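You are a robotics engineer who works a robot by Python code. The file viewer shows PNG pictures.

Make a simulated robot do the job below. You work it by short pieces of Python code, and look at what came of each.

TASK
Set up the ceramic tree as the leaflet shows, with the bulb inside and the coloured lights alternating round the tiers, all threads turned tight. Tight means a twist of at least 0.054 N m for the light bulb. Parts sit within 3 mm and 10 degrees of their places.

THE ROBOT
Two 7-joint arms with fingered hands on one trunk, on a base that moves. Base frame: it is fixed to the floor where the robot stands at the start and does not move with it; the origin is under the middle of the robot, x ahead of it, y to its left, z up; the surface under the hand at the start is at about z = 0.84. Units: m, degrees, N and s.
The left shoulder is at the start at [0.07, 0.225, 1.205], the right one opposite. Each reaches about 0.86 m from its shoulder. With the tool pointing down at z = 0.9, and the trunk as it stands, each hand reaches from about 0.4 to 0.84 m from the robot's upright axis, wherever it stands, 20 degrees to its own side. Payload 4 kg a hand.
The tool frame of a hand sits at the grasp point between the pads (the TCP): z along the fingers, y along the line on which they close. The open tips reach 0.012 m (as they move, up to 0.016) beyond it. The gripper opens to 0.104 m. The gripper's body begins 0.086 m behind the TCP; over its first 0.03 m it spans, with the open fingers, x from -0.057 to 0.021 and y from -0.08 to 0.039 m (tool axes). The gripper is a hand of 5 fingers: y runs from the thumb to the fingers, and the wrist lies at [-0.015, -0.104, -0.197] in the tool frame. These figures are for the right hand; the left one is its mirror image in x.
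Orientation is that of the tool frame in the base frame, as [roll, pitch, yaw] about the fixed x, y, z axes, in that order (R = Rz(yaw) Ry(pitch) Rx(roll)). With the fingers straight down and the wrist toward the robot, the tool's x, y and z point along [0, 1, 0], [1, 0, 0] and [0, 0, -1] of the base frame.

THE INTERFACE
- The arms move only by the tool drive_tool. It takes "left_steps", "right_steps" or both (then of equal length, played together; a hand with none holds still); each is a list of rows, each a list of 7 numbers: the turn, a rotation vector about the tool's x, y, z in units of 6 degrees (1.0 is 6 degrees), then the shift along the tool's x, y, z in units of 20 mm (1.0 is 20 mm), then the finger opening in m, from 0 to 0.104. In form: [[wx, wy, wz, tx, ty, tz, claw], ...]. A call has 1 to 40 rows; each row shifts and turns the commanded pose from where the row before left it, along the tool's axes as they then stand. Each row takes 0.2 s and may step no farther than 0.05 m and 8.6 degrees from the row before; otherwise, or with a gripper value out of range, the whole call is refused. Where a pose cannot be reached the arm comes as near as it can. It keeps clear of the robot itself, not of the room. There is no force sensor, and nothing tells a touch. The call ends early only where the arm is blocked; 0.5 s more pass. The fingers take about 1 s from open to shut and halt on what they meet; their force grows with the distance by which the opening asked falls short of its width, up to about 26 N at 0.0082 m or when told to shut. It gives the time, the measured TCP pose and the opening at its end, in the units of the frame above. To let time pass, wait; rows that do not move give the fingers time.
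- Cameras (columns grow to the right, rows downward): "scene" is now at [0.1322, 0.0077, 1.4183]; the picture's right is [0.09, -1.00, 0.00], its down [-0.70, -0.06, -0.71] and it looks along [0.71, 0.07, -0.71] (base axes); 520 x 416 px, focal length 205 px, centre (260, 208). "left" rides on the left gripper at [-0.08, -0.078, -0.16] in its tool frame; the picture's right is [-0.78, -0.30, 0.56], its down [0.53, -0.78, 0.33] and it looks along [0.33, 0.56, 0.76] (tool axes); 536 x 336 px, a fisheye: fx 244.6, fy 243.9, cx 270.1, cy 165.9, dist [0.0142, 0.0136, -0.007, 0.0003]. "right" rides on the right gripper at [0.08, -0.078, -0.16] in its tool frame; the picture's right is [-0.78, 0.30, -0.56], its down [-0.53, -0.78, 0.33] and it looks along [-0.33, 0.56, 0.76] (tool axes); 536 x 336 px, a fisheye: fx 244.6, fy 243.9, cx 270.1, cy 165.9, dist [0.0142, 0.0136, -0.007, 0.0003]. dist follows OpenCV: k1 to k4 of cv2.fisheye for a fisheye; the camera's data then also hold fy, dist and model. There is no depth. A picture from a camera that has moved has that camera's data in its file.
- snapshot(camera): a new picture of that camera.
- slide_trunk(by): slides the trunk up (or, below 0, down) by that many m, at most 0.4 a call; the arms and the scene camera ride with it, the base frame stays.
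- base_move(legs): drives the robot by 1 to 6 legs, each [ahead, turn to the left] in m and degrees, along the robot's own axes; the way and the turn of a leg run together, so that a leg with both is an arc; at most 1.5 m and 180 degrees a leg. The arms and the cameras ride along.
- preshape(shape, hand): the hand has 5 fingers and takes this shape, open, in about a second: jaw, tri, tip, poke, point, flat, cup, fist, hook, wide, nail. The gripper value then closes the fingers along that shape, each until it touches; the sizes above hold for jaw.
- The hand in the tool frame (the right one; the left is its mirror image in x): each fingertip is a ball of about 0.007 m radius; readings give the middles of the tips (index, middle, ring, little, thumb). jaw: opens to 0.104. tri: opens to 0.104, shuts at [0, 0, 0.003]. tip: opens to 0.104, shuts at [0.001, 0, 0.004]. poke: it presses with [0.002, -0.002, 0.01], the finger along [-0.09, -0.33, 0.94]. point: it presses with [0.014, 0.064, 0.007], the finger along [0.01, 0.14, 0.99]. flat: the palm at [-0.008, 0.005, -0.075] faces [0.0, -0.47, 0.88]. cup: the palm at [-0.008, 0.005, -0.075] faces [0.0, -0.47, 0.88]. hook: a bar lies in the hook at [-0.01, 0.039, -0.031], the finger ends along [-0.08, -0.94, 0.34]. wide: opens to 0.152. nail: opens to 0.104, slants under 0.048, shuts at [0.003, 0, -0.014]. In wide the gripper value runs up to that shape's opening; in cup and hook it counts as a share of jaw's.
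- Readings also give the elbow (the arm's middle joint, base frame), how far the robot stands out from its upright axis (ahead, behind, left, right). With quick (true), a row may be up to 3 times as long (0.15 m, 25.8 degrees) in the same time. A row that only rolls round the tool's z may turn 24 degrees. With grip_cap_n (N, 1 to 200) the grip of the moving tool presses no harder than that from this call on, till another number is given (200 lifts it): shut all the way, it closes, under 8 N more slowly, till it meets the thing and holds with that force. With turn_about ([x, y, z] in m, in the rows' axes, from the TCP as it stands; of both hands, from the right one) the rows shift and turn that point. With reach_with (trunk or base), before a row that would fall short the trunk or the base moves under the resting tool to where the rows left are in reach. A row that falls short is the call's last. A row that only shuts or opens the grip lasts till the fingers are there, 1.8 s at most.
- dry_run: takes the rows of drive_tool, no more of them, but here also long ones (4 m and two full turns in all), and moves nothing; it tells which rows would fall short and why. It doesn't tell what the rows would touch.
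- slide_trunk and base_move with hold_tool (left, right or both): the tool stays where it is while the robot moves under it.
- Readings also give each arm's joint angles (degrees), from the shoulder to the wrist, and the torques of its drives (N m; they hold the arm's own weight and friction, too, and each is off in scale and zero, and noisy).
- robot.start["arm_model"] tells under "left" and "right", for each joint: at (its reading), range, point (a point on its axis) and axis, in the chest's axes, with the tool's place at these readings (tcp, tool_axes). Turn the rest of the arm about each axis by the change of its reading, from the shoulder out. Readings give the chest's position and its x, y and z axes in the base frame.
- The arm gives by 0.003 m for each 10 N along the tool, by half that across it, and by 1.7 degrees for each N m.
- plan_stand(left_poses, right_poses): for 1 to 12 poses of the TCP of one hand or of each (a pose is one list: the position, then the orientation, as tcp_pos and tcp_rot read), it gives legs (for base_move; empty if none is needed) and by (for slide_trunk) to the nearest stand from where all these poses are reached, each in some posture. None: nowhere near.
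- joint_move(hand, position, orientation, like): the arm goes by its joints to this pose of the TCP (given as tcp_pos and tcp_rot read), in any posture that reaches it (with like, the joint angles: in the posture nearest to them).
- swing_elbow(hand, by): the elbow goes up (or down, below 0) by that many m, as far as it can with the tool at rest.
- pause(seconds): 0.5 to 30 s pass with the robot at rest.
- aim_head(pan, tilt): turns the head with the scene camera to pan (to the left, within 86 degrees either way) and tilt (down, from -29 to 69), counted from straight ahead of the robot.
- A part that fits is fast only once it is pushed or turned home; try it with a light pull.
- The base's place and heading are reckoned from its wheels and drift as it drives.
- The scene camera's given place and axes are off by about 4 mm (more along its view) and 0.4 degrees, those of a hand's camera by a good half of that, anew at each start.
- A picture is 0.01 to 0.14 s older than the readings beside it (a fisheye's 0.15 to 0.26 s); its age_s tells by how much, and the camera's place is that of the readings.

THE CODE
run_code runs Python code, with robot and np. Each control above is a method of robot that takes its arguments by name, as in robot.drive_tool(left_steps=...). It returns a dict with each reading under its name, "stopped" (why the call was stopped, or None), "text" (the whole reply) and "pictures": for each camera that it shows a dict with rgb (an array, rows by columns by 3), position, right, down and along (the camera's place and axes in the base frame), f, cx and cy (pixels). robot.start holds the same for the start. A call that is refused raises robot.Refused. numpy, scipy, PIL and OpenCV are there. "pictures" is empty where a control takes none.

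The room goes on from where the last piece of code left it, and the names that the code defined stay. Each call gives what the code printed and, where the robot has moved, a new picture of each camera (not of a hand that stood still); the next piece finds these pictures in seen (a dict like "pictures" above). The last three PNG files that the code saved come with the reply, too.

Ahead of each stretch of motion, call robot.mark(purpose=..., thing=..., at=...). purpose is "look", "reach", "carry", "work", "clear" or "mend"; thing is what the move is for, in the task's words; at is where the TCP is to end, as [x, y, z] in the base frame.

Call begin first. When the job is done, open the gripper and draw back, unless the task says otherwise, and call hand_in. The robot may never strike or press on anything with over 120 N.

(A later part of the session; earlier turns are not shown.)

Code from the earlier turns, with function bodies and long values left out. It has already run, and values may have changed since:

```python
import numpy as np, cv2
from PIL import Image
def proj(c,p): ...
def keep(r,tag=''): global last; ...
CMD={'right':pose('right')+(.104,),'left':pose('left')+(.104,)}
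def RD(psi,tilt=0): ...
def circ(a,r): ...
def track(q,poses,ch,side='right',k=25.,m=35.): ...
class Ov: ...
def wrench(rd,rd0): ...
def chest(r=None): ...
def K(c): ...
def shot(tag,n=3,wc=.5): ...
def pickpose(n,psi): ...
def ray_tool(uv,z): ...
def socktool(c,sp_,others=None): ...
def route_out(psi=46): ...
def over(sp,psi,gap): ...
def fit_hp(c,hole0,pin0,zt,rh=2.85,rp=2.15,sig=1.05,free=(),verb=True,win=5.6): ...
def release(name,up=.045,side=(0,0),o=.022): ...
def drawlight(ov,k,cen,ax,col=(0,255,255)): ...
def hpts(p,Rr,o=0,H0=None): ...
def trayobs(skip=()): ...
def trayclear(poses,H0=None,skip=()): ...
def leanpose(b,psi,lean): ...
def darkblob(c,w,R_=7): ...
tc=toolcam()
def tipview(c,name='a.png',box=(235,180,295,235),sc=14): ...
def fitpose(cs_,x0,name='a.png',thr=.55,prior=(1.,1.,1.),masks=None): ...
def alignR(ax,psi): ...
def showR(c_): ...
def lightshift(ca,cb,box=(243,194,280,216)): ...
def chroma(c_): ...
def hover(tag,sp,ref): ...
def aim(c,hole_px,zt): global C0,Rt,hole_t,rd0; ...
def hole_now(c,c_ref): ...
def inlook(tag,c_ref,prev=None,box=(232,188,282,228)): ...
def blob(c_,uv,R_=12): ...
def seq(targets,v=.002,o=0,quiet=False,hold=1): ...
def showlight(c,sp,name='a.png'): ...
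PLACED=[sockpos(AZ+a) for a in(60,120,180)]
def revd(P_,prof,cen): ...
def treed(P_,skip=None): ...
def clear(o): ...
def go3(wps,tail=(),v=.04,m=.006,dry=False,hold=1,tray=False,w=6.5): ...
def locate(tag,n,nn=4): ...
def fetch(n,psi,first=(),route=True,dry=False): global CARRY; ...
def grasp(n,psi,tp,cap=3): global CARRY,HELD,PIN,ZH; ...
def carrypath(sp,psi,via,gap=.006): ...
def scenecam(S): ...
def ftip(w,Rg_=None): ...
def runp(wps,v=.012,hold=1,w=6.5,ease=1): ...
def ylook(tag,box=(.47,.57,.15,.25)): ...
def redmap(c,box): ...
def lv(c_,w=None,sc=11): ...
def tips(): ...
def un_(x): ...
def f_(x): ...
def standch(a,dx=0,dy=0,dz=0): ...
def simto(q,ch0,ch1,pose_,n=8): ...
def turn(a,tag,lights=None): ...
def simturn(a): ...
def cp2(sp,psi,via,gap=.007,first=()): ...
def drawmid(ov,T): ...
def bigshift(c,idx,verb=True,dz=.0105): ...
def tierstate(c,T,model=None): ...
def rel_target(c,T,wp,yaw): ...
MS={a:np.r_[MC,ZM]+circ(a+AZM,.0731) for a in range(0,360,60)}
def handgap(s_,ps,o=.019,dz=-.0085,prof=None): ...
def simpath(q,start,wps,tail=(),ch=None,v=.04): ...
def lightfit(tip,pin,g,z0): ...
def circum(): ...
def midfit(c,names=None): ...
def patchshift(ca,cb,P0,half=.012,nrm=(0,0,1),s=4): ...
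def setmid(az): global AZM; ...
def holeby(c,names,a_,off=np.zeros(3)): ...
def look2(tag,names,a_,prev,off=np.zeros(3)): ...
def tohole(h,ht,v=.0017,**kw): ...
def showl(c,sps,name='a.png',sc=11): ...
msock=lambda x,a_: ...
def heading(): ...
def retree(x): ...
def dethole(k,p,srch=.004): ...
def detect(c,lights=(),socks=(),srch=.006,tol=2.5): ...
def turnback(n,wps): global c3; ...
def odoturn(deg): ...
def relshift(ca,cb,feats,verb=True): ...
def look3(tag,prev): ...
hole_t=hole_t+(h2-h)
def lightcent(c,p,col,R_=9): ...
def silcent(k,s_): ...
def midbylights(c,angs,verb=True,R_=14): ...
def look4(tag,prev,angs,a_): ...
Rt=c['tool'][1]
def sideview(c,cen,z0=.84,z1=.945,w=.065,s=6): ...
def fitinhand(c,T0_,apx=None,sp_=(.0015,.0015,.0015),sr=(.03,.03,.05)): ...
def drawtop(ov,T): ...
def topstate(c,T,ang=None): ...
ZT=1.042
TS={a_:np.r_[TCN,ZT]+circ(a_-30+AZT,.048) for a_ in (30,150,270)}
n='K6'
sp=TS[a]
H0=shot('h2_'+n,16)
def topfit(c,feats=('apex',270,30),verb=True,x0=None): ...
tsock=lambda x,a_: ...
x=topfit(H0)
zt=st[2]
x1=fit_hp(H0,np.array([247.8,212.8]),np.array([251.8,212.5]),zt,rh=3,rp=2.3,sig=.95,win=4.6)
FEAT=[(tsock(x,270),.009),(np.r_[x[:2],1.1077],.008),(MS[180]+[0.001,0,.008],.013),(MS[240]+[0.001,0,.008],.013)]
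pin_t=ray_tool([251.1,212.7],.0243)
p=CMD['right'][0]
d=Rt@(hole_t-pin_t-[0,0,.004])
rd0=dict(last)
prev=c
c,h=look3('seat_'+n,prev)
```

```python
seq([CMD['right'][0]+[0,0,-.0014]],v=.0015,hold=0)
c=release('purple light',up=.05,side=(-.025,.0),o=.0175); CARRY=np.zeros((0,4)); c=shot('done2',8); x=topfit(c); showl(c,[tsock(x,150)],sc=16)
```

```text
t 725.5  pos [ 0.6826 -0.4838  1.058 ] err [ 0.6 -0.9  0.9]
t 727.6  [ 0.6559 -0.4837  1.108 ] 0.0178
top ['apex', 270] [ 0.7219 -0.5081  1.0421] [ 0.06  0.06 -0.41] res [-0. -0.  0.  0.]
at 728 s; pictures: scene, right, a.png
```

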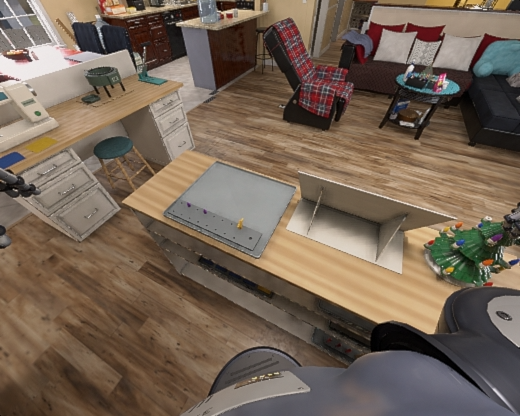

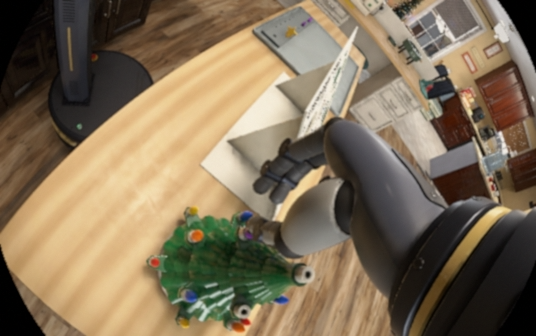

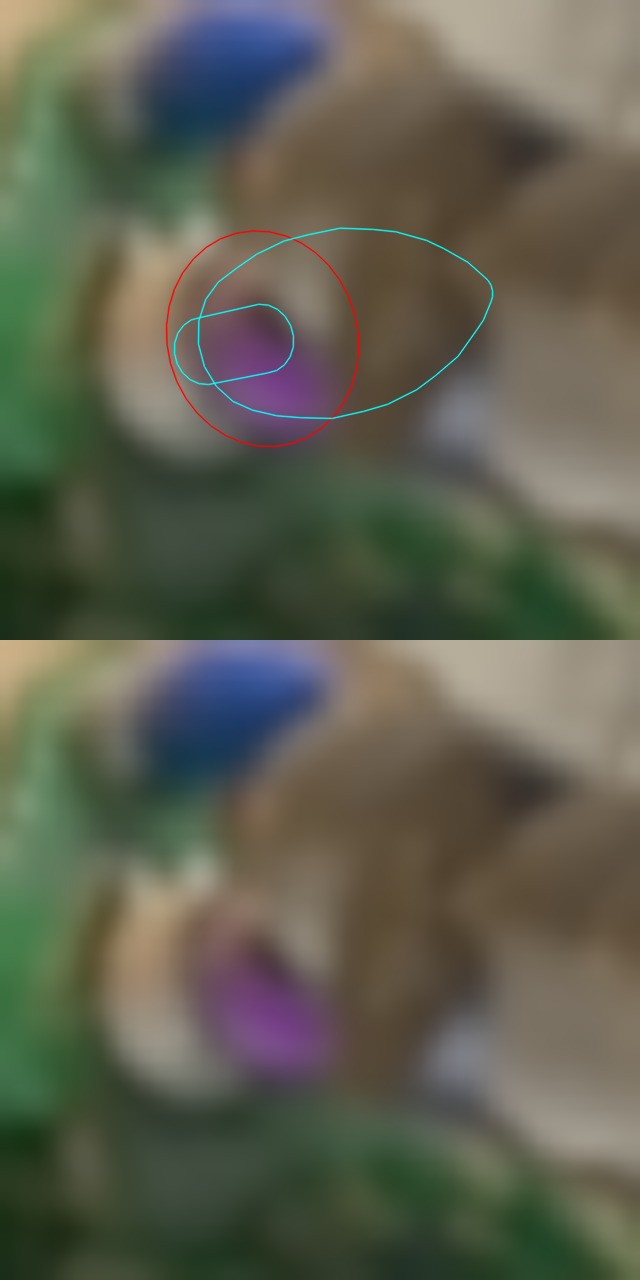

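```python
PLACED.append(sp.copy()); SKIP=None
n='K3'; psi=60; first=[([.605,-.46,1.085],RD(80),.021),([.56,-.42,1.03],RD(60),.021)]
o=fetch(n,psi,first=first,dry=True); pg,Rg=pickpose(n,psi); o2=track(o[-1]['q'],[(pg,Rg,0)],chest(),k=0); print(o2[0]['err'],o2[0]['q'].round())
assert o2[0]['q'][3]>22
c,tp,e=fetch(n,psi,first=first)
```

```text
31 rows every row is in reach | elb 83 fore 103 wr 89 cam 182 hand 53 tree 35 | err 0 1:66 -5:135 -109:-35 41:138 -38:26 -77:90 27:118 step 14
   nearest thing 30 mm (4, (np.int64(0), np.int64(2))) lowest knuckle 0.8858 cam [0.395 0.358 1.057]
   nearest thing 38 mm (0, (np.int64(2), np.int64(1))) lowest knuckle 0.8618 cam [0.395 0.358 1.033]
1.649324348705057e-05 [ 56.  -7. -55.  35.  24. -47.  26.]
31 rows every row is in reach | elb 83 fore 103 wr 89 cam 182 hand 53 tree 35 | err 0 1:66 -5:135 -109:-35 41:138 -38:26 -77:90 27:118 step 14
   nearest thing 30 mm (4, (np.int64(0), np.int64(2))) lowest knuckle 0.8858 cam [0.395 0.358 1.057]
t 734.3  pos [0.505  0.3842 0.8977] err [-0.1 -0.8  0.9] open 0.0224 q [59.3, -2.2, -65.2, 41.7, 32.0, -49.8, 32.6]
pnp n 12 d mm [-0.5 -0.7 -1. ] deg [ 0.05 -0.02 -0.06] rms px 0.2
   K3 in tool [ 0.4  1.1 28. ]
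at 734 s; pictures: scene, right
```

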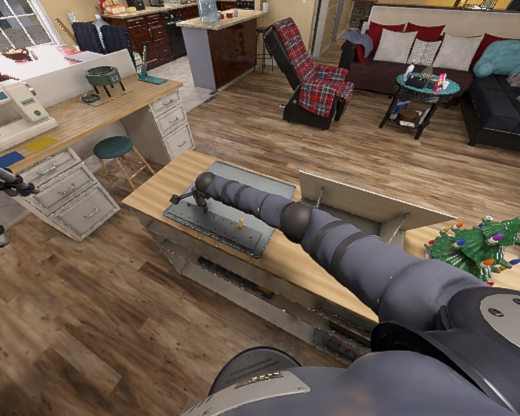

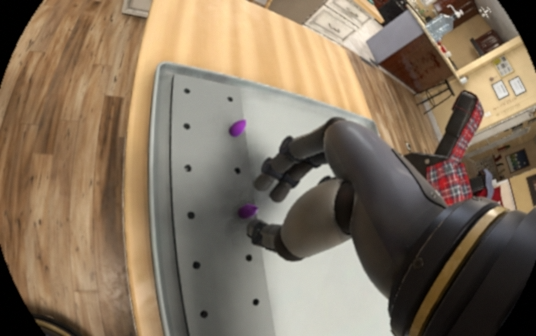

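```python
a=30; sp=TS[a]; DEST=sp+[0,0,.016]; c2=grasp(n,psi,tp,cap=7)
SKIP=sp; PIN=np.array([-.0006,.0003]); ZH=.005
for ps in (76,80,84):
    via=[([.565,-.44,1.05],RD(56),0),([.645,-.47,1.135],RD(68),0),([.735,-.478,1.152],RD(ps-2),0),([.763,-.484,1.125],RD(ps),0)]
    wps,tail=cp2(sp,ps,via,gap=.008,first=[([.506,.34,.94],RD(55),0),([.508,.24,.963],RD(49),0)])
    o=go3(wps,tail,v=.04,dry=True); pa,Ra=over(sp,ps,-.0085); o2=track(o[-1]['q'],[(pa,Ra,0)],chest(),k=0); print(ps,[round(1e3*clear(x)['tree']) for x in o][-14:],o2[0]['q'].round(),round(1e3*handgap(sp,ps,.017).min(),1))
```

```text
5 rows every row is in reach | elb 139 fore 141 wr 217 cam 344 hand 282 tree 200 | err 0 58:59 -4:-2 -65:-65 36:41 32:32 -49:-45 31:32 step 2
t 735.5  pos [0.5058 0.3852 0.8723] err [ 0.7  0.2 -0.5] open 0.0219 q [61.0, -3.8, -73.5, 35.1, 38.7, -43.5, 33.3]
pnp n 11 d mm [ 0.1 -0.1 -0.3] deg [ 0.03 -0.01 -0.01] rms px 0.26
   K3 in tool [0.3 0.  3.6]
t 736.8 open 0.0039 tips [[8.1, 9.2, 4.1], [-7.3, 8.7, 4.2], [0.5, -11.3, 3.7]] 
pnp n 10 d mm [-0.2  0.2 -0.3] deg [ 0.04 -0.01  0.01] rms px 0.16
   K3 in tool [-0.2 -0.3  4. ]
t 738.2 stopped None pos [0.506  0.3849 0.9066] err mm [ 0.9 -0.1 -0.2] deg [-0.  -0.1  0.4] open 0.0049 q [64.4, -0.1, -77.1, 43.2, 41.6, -48.1, 37.1]
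   tips [[8.1, 9.2, 4.1], [-9.5, 8.0, 3.8], [0.5, -11.3, 3.7]] held [ 0.1 -0.1] 3.8
36 rows every row is in reach | elb 39 fore 59 wr 95 cam 185 hand 61 tree 12 | err 0 31:64 2:136 -107:-54 34:139 -29:40 -73:87 41:92 step 18
76 [63, 58, 63, 53, 43, 30, 28, 20, 17, 15, 15, 14, 12, 12] [ 30.  95. -63.  33. -23.  82.  78.] 5.2
36 rows every row is in reach | elb 39 fore 59 wr 95 cam 186 hand 61 tree 13 | err 0 27:64 2:136 -107:-44 28:139 -37:40 -73:92 41:92 step 20
80 [63, 58, 63, 53, 43, 30, 29, 21, 19, 17, 17, 15, 13, 13] [ 26.  91. -51.  27. -31.  88.  75.] 6.2
36 rows every row is in reach | elb 39 fore 59 wr 95 cam 186 hand 61 tree 14 | err 0 25:64 2:136 -107:-21 21:139 -63:40 -73:101 41:92 step 32
84 [63, 58, 63, 53, 42, 30, 30, 22, 20, 19, 19, 17, 14, 14] [ 25.  84. -23.  20. -59.  97.  74.] 7.2
at 738 s; pictures: scene, right, a.png
```

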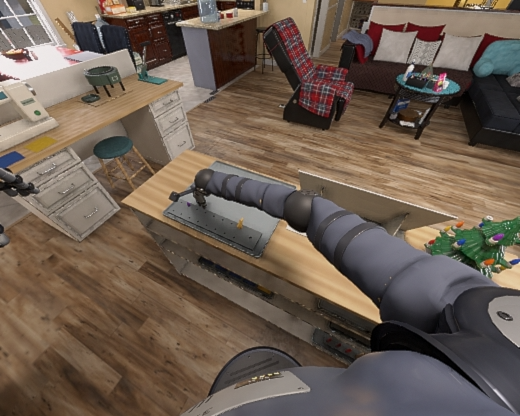

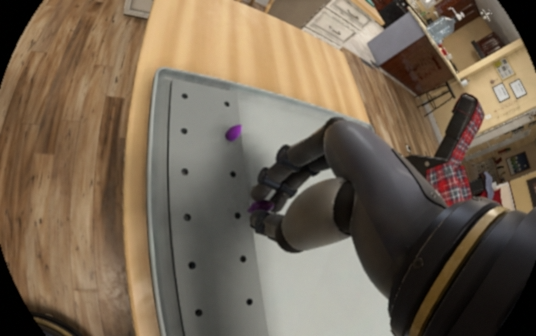

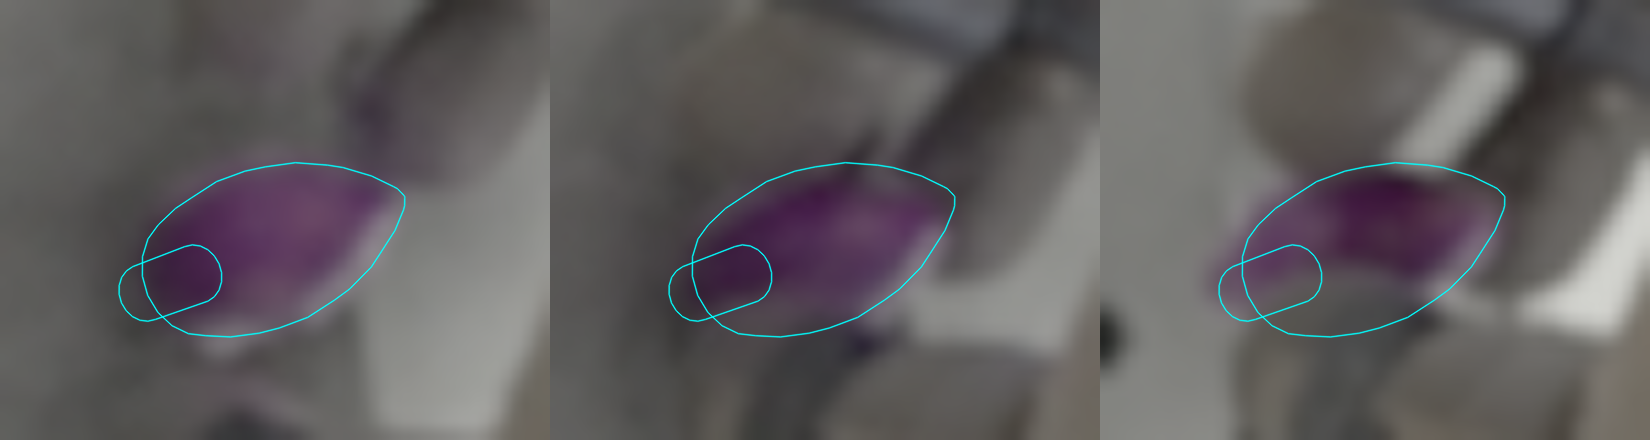

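```python
ps=78; via=[([.565,-.44,1.05],RD(56),0),([.645,-.47,1.135],RD(68),0),([.735,-.476,1.152],RD(ps-2),0),([.763,-.484,1.125],RD(ps),0)]
r=go3(*cp2(sp,ps,via,gap=.008,first=[([.506,.34,.94],RD(55),0),([.508,.24,.963],RD(49),0)]),v=.038)
H0,st=hover('h_'+n,sp,c2); print(last['right_opening'],(np.array(last['right_fingertips'])[[0,1,4]]*1e3).round(1).tolist(),circum())
```

```text
38 rows every row is in reach | elb 40 fore 60 wr 96 cam 186 hand 61 tree 12 | err 0 29:64 2:137 -107:-49 31:139 -32:40 -73:89 41:92 step 17
t 746.6  pos [ 0.7652 -0.4839  1.0753] err [1.7 0.1 0.8] open 0.0043 q [27.4, 93.8, -53.5, 30.7, -29.0, 86.4, 78.4]
plate [-0.5  0.3  0. ] 0.96 gap 8.1 pred hole px [245.1 213. ] pin px [250.6 211.3]
0.0043 [[8.1, 9.2, 4.1], [-7.0, 6.8, 3.0], [0.5, -11.3, 3.7]] [ 1.8437 -0.1394]
at 747 s; pictures: scene, right, a.png
```

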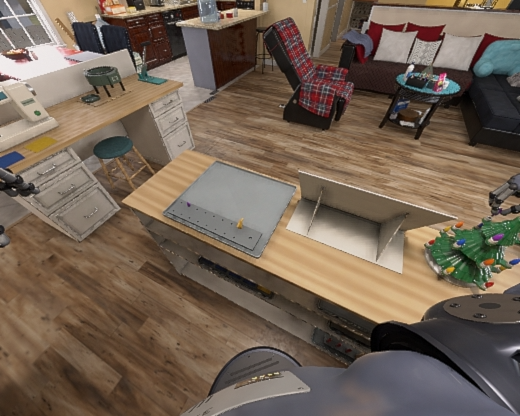

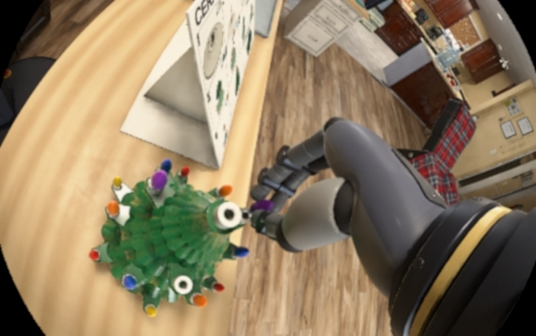

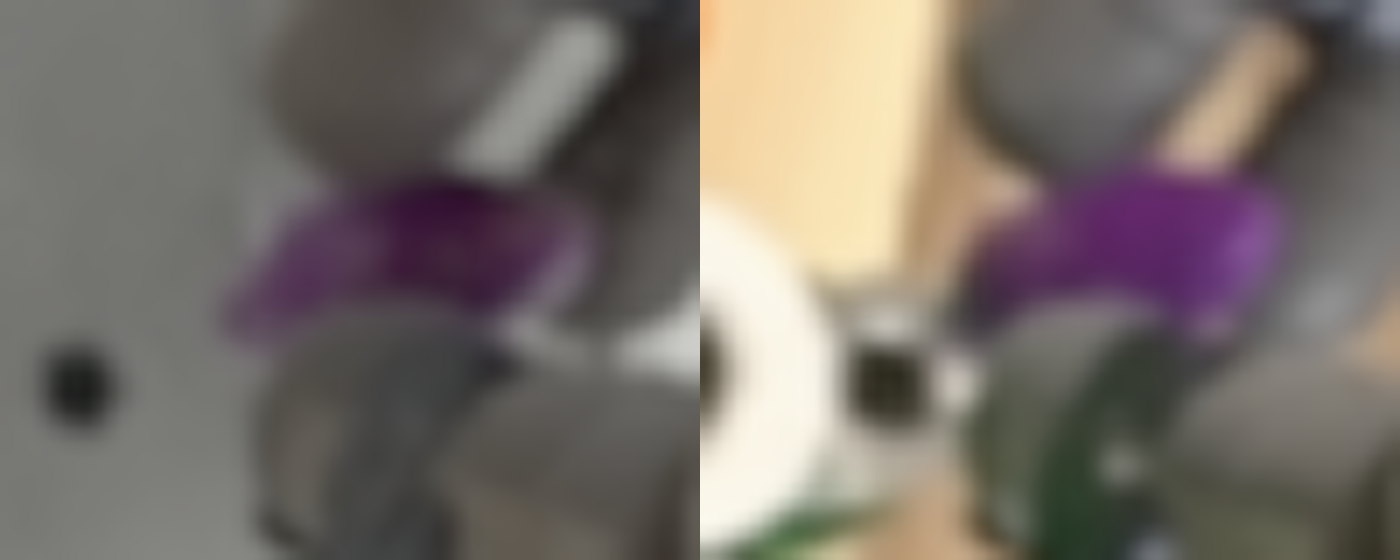

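```python
H0=shot('h2_'+n,16); k=K(H0); x=topfit(H0,('apex',270,30)); st=socktool(H0,tsock(x,30)); zt=st[2]; print(st*1e3,proj(tc,st))
x1=fit_hp(H0,np.array([245,215.2]),None,zt,rh=3,sig=.95,win=4.2)
box=(236,194,280,224); ov=Ov(H0,box,20,gamma=.6); h=ray_tool(x1[:2],zt); ov.hc(tc,h,.003); ov.hc(tc,h,.0072)
cen,ax=lightfit([273.6,204.2],[250.3,210],circum(),5.8); drawlight(ov,tc,cen,ax)
Image.fromarray(np.hstack([Ov(H0,box,20,gamma=.6).im,ov.im])).save('b.png'); print(h*1e3); showl(H0,[tsock(x,150)],sc=14)
```

```text
top ['apex', 270] [ 0.7228 -0.5086  1.0413] [ 0.14  0.09 -0.58] res [-0. -0.  0.  0.]
[ 0.0095 -1.4924 33.3262] [244.6214 214.45  ]
hole [244.63 215.04] pin [0. 0.] r [3.   2.15 0.95] rms 11.0
light [ 0.66 -0.42  5.35 -0.02 -0.06] [-0.4 -0.3 -0.3 -0.2 -1.2 -0.4 -0.4] tilt 3.7 pin end [ 0.9  0.7 23.1]
[-0.2128 -1.9963 33.3262]
at 747 s; pictures: b.png, a.png
```

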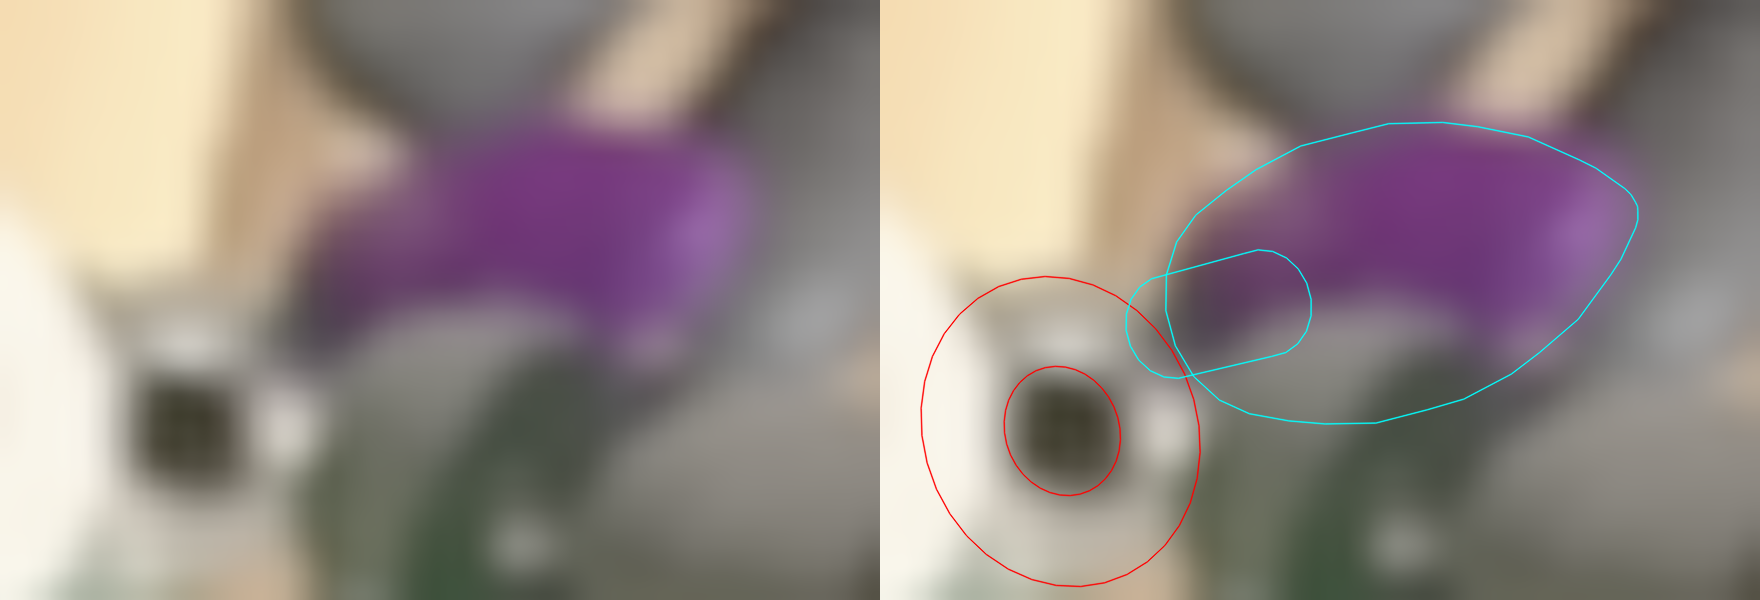

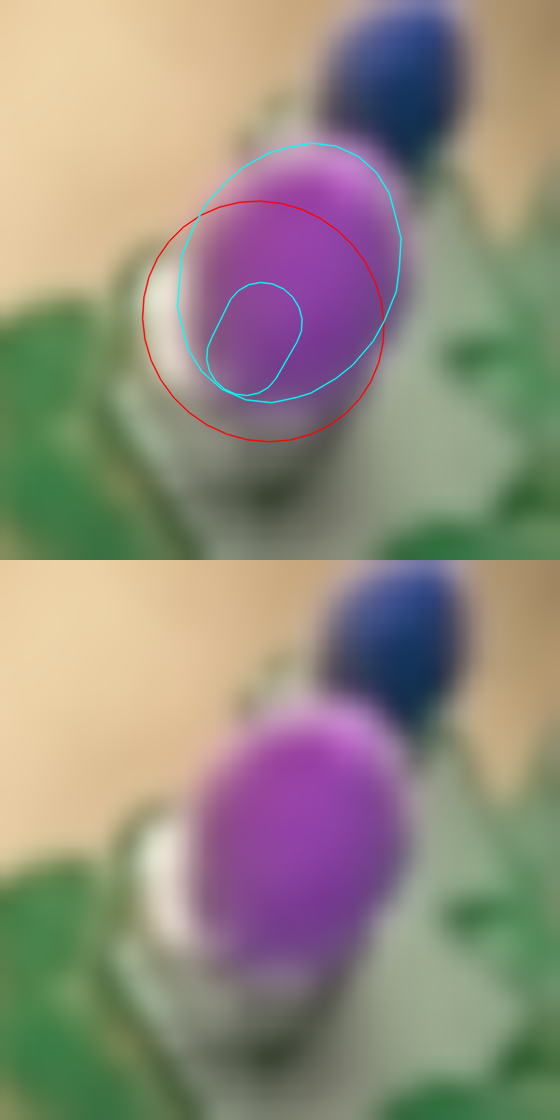

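```python
aim(H0,x1[:2],zt); off=hole_t-st; pin_t=ray_tool([250.3,210.0],.0235); c=H0
def look5(tag,prev,feats,a_):
    global x
    c=shot(tag,10); x=topfit(c,feats); h=socktool(c,tsock(x,a_))+off
    print('   hole in tool',(h*1e3).round(1),'px',proj(tc,h).round(1),'F',wrench(last,rd0)[0],'open',last['right_opening'],circum().round(1))
    ov=Ov(c,box,20,gamma=.7); ov.hc(tc,h,.003); ov.hc(tc,h,.0072); Image.fromarray(np.hstack([Ov(prev,box,20,gamma=.7).im,ov.im])).save('a.png'); return c,h
FEAT=[(tsock(x,270),.009),(np.r_[x[:2],1.107],.008),(MS[180]+[0,0,.008],.013),(MS[240]+[0,0,.008],.013),(MS[60]+[0,0,.008],.011)]
p=CMD['right'][0]; d=Rt@(hole_t-pin_t-[0,0,.0045]); seq([p+d*[1.1,1.1,.5],p+d*[1.1,1.1,1]],v=.0025); c,h=look5('in_'+n,H0,('apex',270),30); print(pin_t*1e3)
w=H0['tool'][0]+H0['tool'][1]@hole_t+relshift(H0,c,FEAT); print((c['tool'][1].T@(w-c['tool'][0])*1e3).round(1))
```

```text
t 747.9  pos [ 0.765  -0.4865  1.0708] err [1.3 0.8 1.6]
top ['apex', 270] [ 0.7244 -0.5077  1.0417] [ 0.08  0.08 -0.5 ] res [-0. -0.  0.  0.]
   hole in tool [-0.9  1.7 29. ] px [248.9 211. ] F [-0.5 -0.1 -0. ] open 0.0046 [ 1.8 -0.1]
[ 0.545   0.8442 23.5   ]
   scene shift [1.27 0.72 1.4 ] res [ 0.1 -0.2  0.2 -0.   0.1  0.4  0.1  0.2 -0.4 -0.3]
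[-0.7  1.5 28. ]
at 748 s; pictures: scene, right, a.png
```

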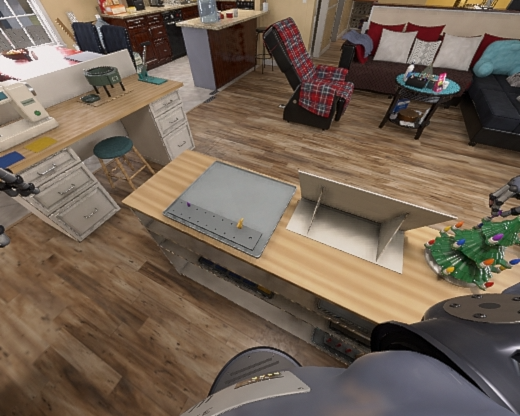

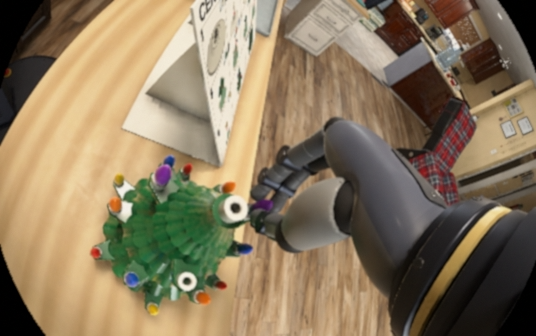

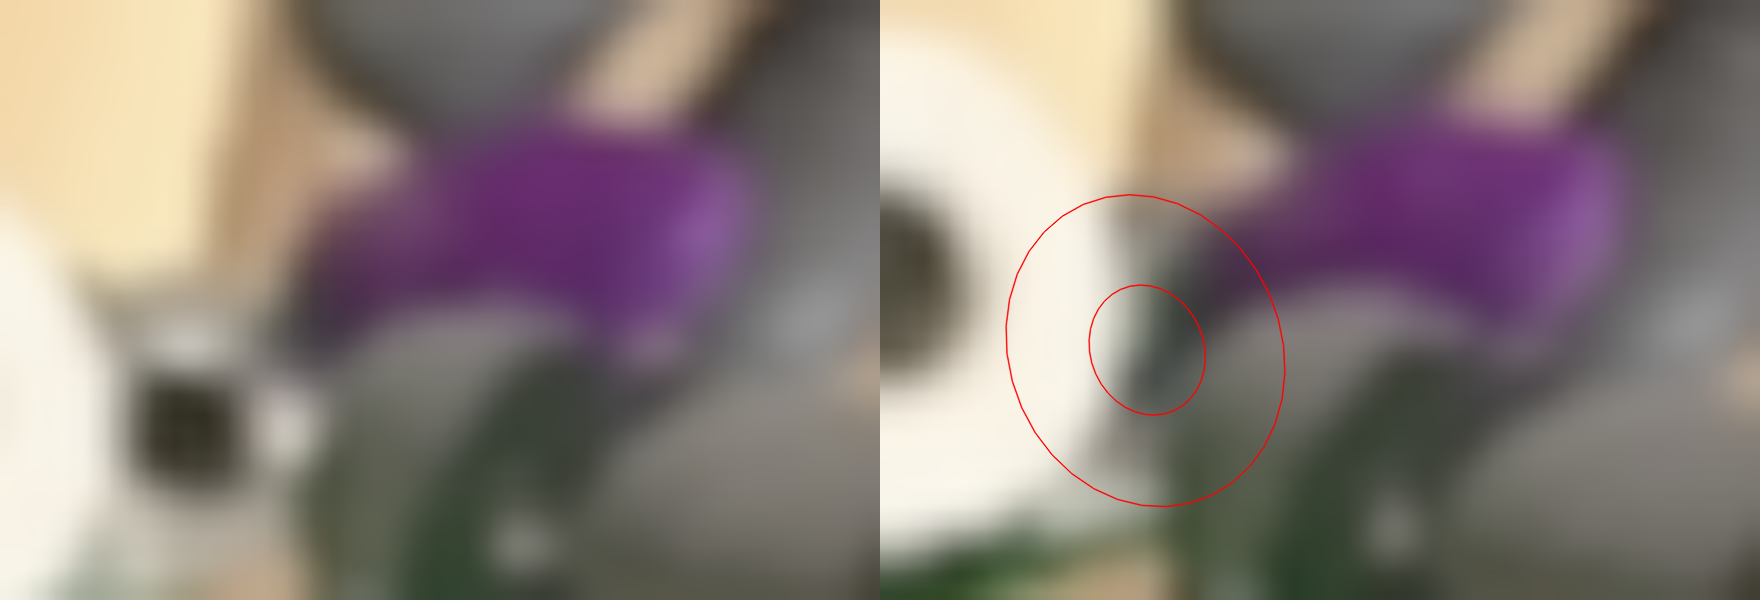

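```python
h=(h+c['tool'][1].T@(w-c['tool'][0]))/2; rd0=dict(last)
tohole(h,[.0004,.001,.0258],v=.0016); prev=c; c,h=look5('in2_'+n,prev,('apex',270),30)
w=H0['tool'][0]+H0['tool'][1]@hole_t+relshift(H0,c,FEAT); hb_=c['tool'][1].T@(w-c['tool'][0]); print((hb_*1e3).round(1),proj(tc,hb_))
```

```text
t 748.7  err [ 0.6 -0.4  1.2]
top ['apex', 270] [ 0.7237 -0.5083  1.041 ] [ 0.15  0.06 -0.4 ] res [-0. -0.  0.  0.]
   hole in tool [ 0.7  1.1 26.3] px [248.7 210.3] F [ 0.3  0.  -0.1] open 0.0037 [0.7 0.7]
   scene shift [0.76 0.25 0.67] res [ 0.1 -0.2  0.3  0.2 -0.1  0.5 -0.   0.1 -0.4 -0.6]
[ 0.7  0.9 25.4] [249.1613 210.3011]
at 749 s; pictures: scene, a.png
```

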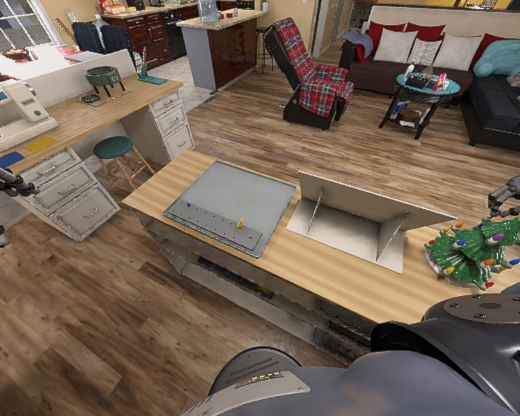

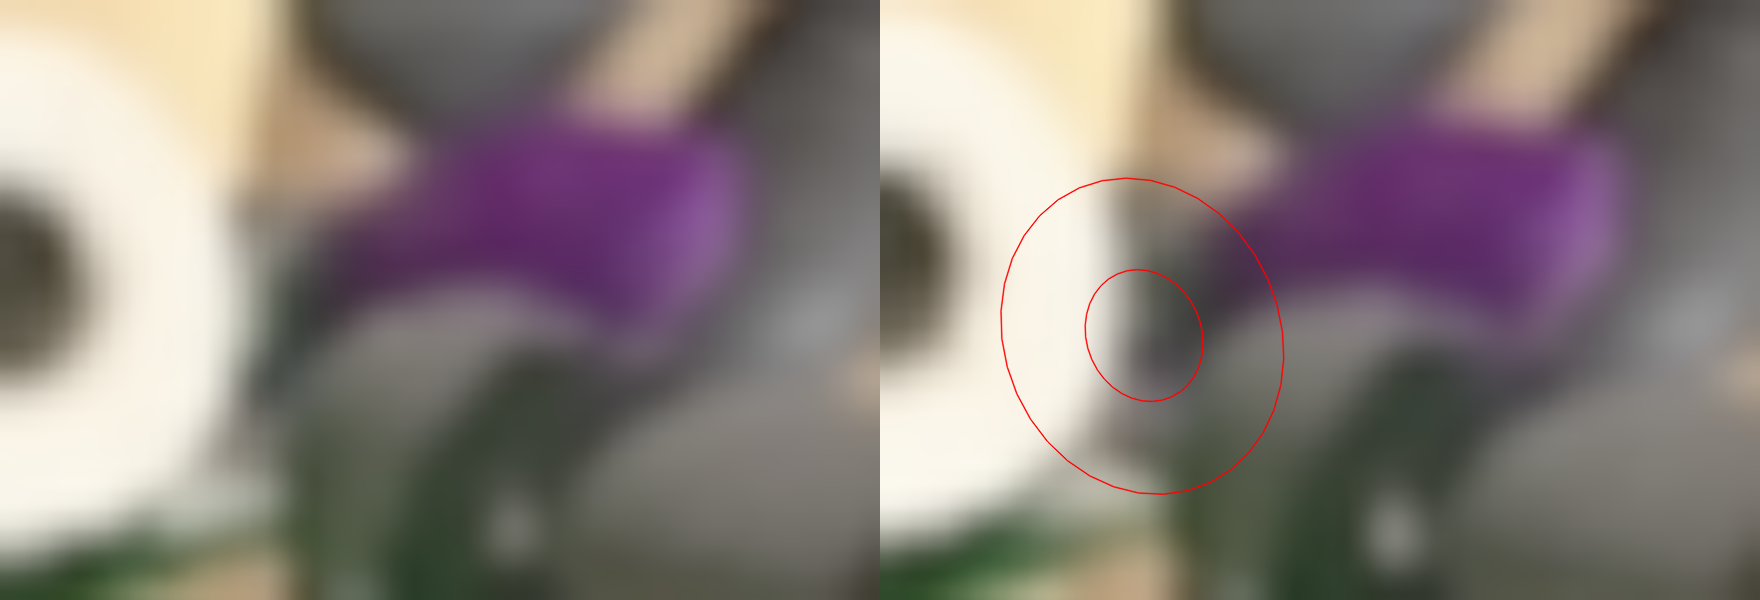

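```python
h=(h+hb_)/2; tohole(h,[.0005,.0009,.0208],v=.0016); prev=c; c,h=look5('in3_'+n,prev,('apex',270),30)
w=H0['tool'][0]+H0['tool'][1]@hole_t+relshift(H0,c,FEAT); hb_=c['tool'][1].T@(w-c['tool'][0]); print((hb_*1e3).round(1),proj(tc,hb_)); print(lightshift(prev,c,(256,196,280,212)))
```

```text
t 749.8  err [ 2.  -0.6  1. ]
top ['apex', 270] [ 0.724  -0.5088  1.0413] [ 0.15  0.11 -0.77] res [-0. -0.  0.  0.]
   hole in tool [ 0.7  0.3 20.8] px [251.5 209.8] F [ 0.3 -0.4 -0.2] open 0.0047 [0.5 0.6]
   scene shift [ 1.07 -0.34 -0.19] res [ 0.2 -0.2 -0.1 -0.2 -0.1  0.3  0.   0. ]
[ 0.8  0.3 21. ] [251.2567 209.8886]
(array([0.97, 0.07]), np.float32(2.5), 0.99)
at 750 s; pictures: scene, right, a.png
```

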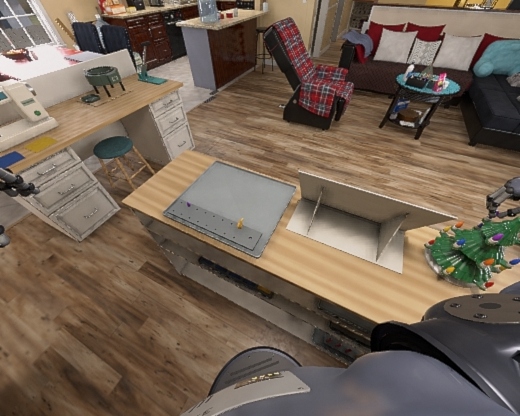

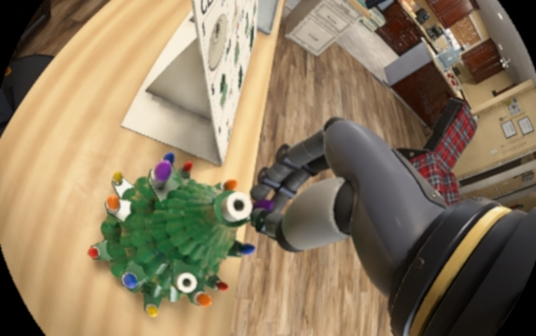

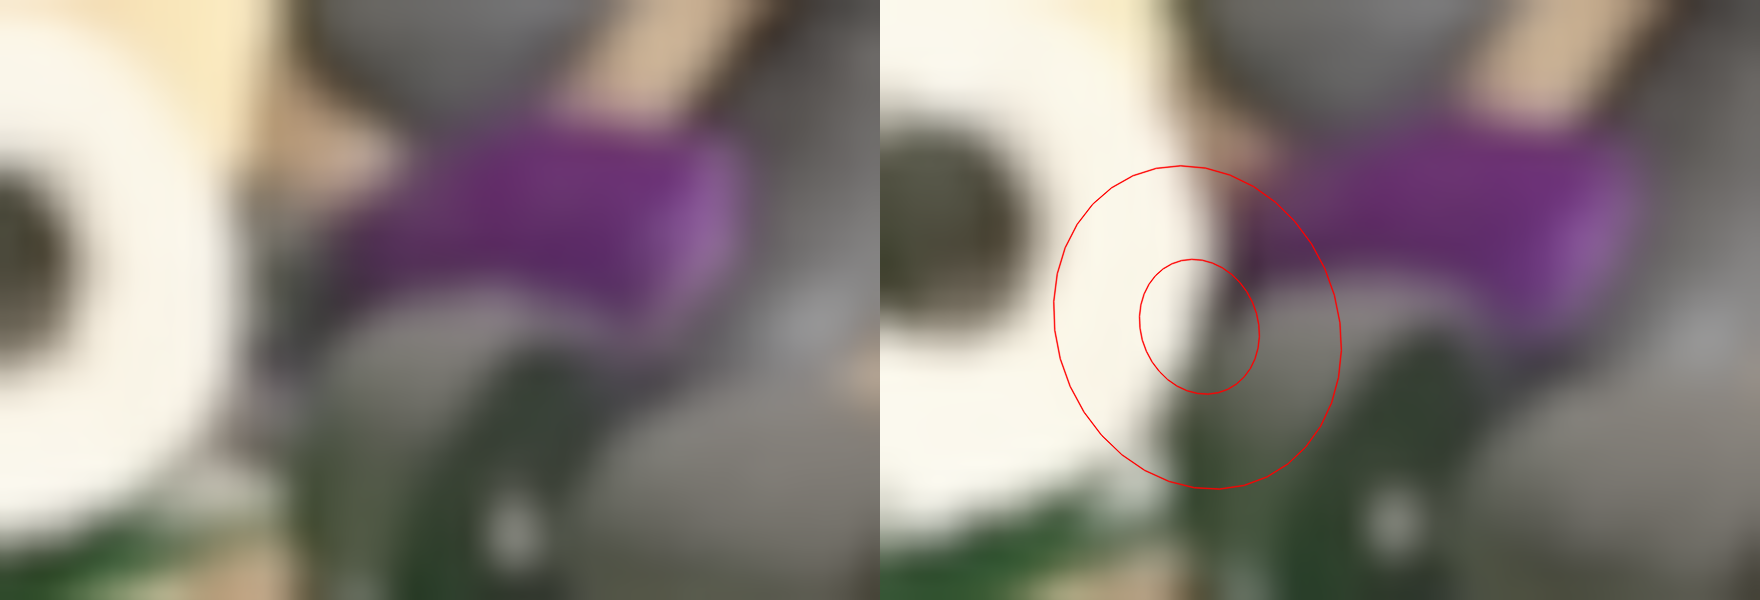

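```python
robot.mark(purpose='work',thing='purple light',at=[float(v_) for v_ in sp+[0,0,.016]])
tohole(h,[.0005,.0003,.0168],v=.0015); prev=c; c,h=look5('seat_'+n,prev,('apex',270),30)
w=H0['tool'][0]+H0['tool'][1]@hole_t+relshift(H0,c,FEAT); hb_=c['tool'][1].T@(w-c['tool'][0]); print((hb_*1e3).round(1)); print(lightshift(prev,c,(258,196,280,212)))
for P0,hf in FEAT: print(patchshift(H0,c,P0,hf))
```

```text
t 750.7  err [1.5 0.1 0.3]
top [270] [ 0.7219 -0.5081  1.042 ] [-0. -0. -0.] res [0. 0.]
   hole in tool [ 2.9  0.8 15.5] px [252.6 207. ] F [ 0.4 -0.3  1. ] open 0.0047 [0.5 0.6]
   scene shift [ 1.01  0.23 -1.08] res [ 1.  -0.1  0.6  0.3 -0.3  0.7 -0.4  0.  -0.9 -0.8]
[ 0.6  0.6 17.3]
(array([-0.06,  0.22]), np.float32(1.5), 0.998)
(array([-0.32,  0.44], dtype=float32), 0.992)
(array([-0.11, -0.41], dtype=float32), 0.906)
(array([ 1.44, -0.62], dtype=float32), 0.955)
(array([1.34, 0.29], dtype=float32), 0.962)
(array([1.49, 0.6 ], dtype=float32), 0.907)
at 751 s; pictures: scene, right, a.png
```

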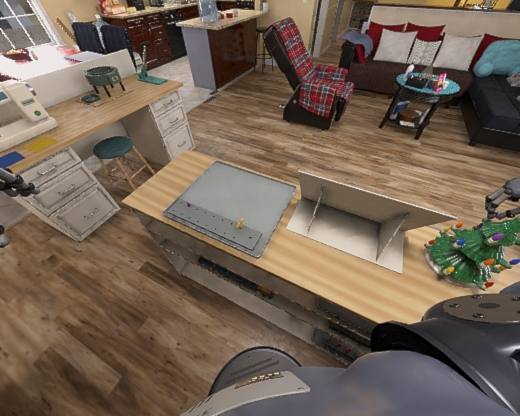

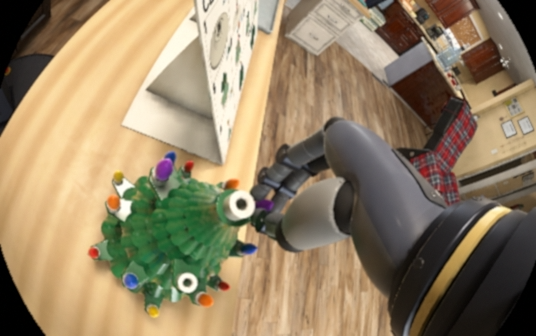

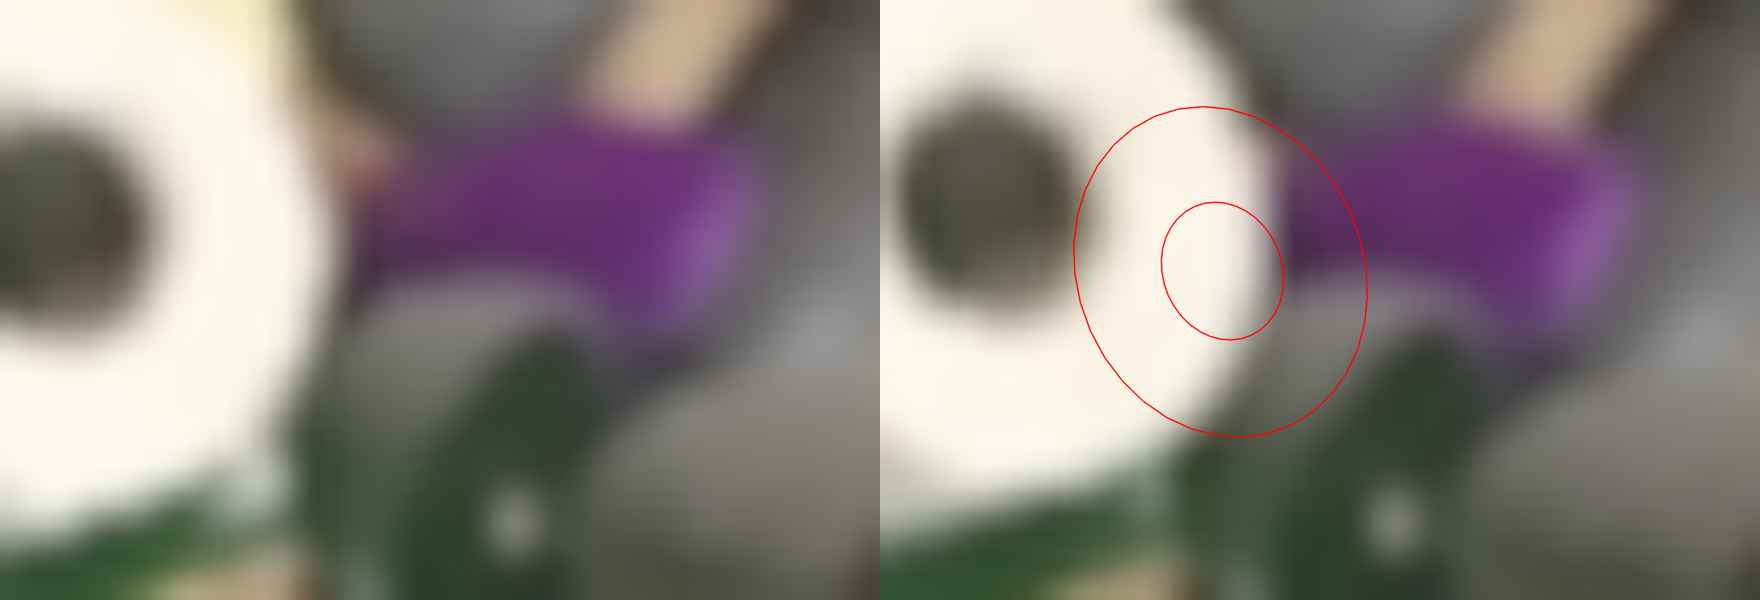

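```python
c=release('purple light',up=.085,side=(.002,.002),o=.0175); CARRY=np.zeros((0,4)); c=shot('done2',8); x=topfit(c,('apex',270)); xm=midbylights(c,[60,180,240,300,0],R_=8); showl(c,[tsock(x,30),tsock(x,150)],sc=14)
```

```text
t 754.1  [ 0.7665 -0.4857  1.1444] 0.0173
top ['apex', 270] [ 0.7228 -0.5082  1.042 ] [ 0.08  0.19 -1.28] res [-0.1 -0.   0.1  0. ]
mid by lights [ 0.7239 -0.5077  0.9747] [ 0.    0.09 -0.13] res [-0.3  0.1  0.3  0.1 -0.3  0.1 -0.4 -0.1  0.6 -0.2]
at 754 s; pictures: scene, right, a.png
```

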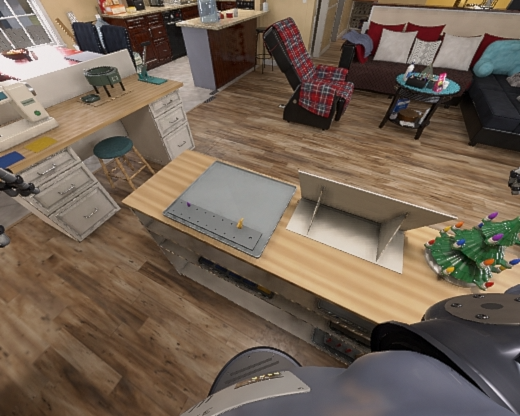

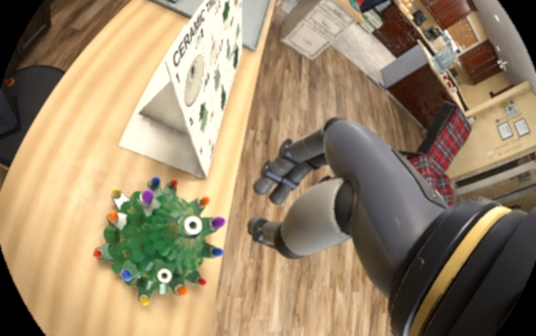

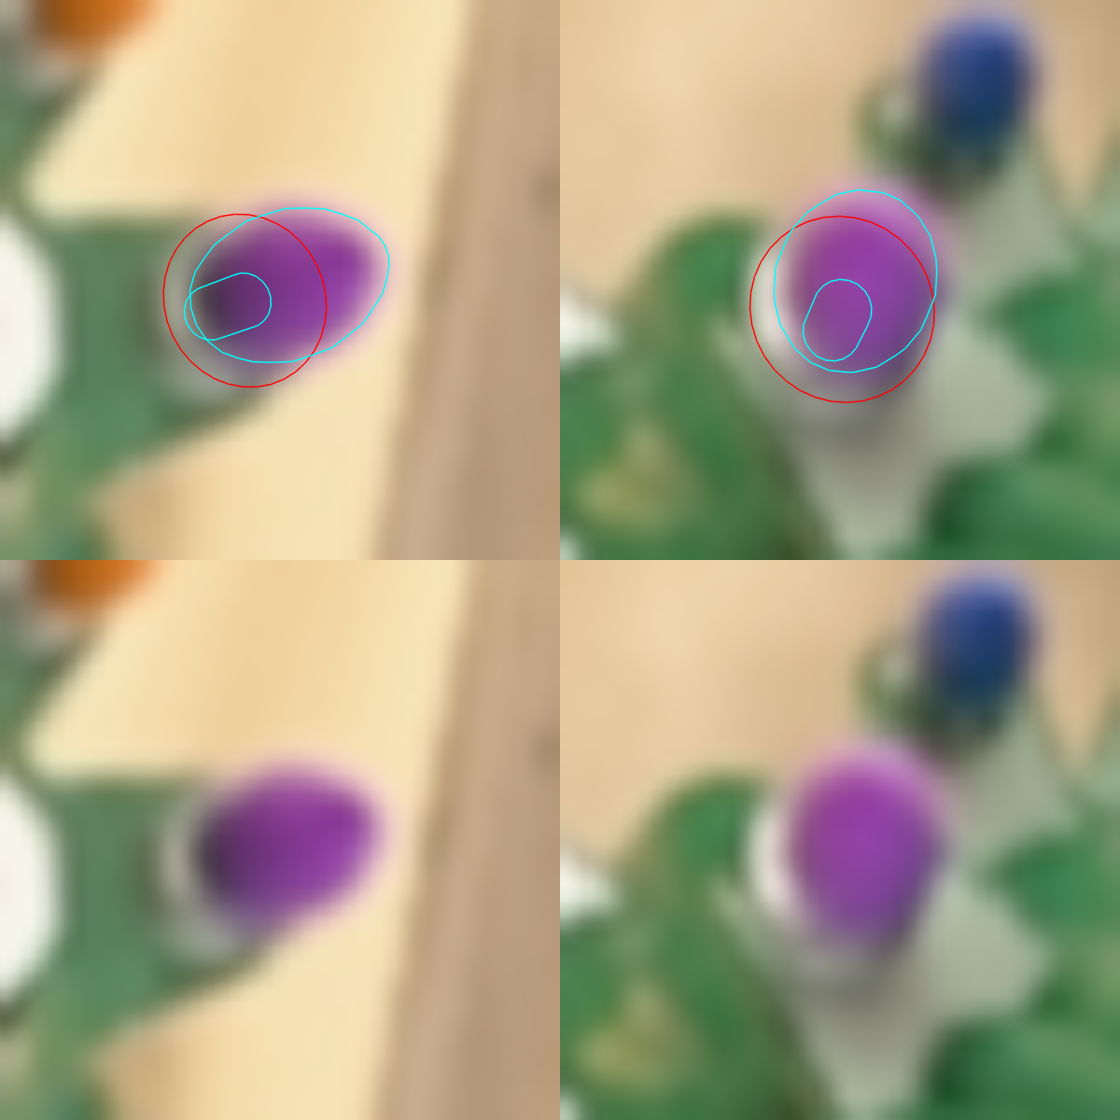

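```python
PLACED.append(sp.copy()); SKIP=None; AZT=28.3; TCN=np.array([.7218,-.5076])
for a_ in TS: TS[a_][:]=np.r_[TCN,ZT]+circ(a_-30+AZT,.048)
n='K1'; pg,Rg=pickpose(n,62); robot.mark(purpose='reach',thing='purple light',at=[float(v_) for v_ in pg])
r=go3([([.70,-.472,1.145],RD(72),.021),([.63,-.46,1.115],RD(63),.021),([.563,-.425,1.035],RD(54),.021)]+route_out()+[([.49,.37,.94],RD(58),.022)],tray=(n,))
assert simturn(25)>.02
c=turn(25,'turn'+n)
psi=62; c,tp,e=fetch(n,psi,route=False)
```

```text
31 rows every row is in reach | elb 45 fore 65 wr 91 cam 181 hand 53 tree 27 | err 0 26:61 3:135 -107:-52 38:138 -33:31 -73:89 41:96 step 16
Traceback (most recent call last):
  File "code317", line 4, in <module>
    r=go3([([.70,-.472,1.145],RD(72),.021),([.63,-.46,1.115],RD(63),.021),([.563,-.425,1.035],RD(54),.021)]+route_out()+[([.49,.37,.94],RD(58),.022)],tray=(n,))
  File "code159", line 30, in go3
    if tray: trayclear([x for x in poses if x[0][1]>.05],skip=tray)
             ~~~~~~~~~^^^^^^^^^^^^^^^^^^^^^^^^^^^^^^^^^^^^^^^^^^^^^
  File "code135", line 9, in trayclear
    O=trayobs(skip); best=(1,None); zmin=1
  File "code135", line 7, in trayobs
    O=[np.r_[PT[n]+[0,0,dz],r] for n in LEFT if n not in skip for dz,r in((0,.006),(.012,.003))]; return np.vstack([O,STARPTS])
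                                                                                                         ~~~~~~~~~^^^^^^^^^^^^^
ValueError: all the input array dimensions except for the concatenation axis must match exactly, but along dimension 1, the array at index 0 has size 0 and the array at index 1 has size 4
at 754 s; pictures: scene
```

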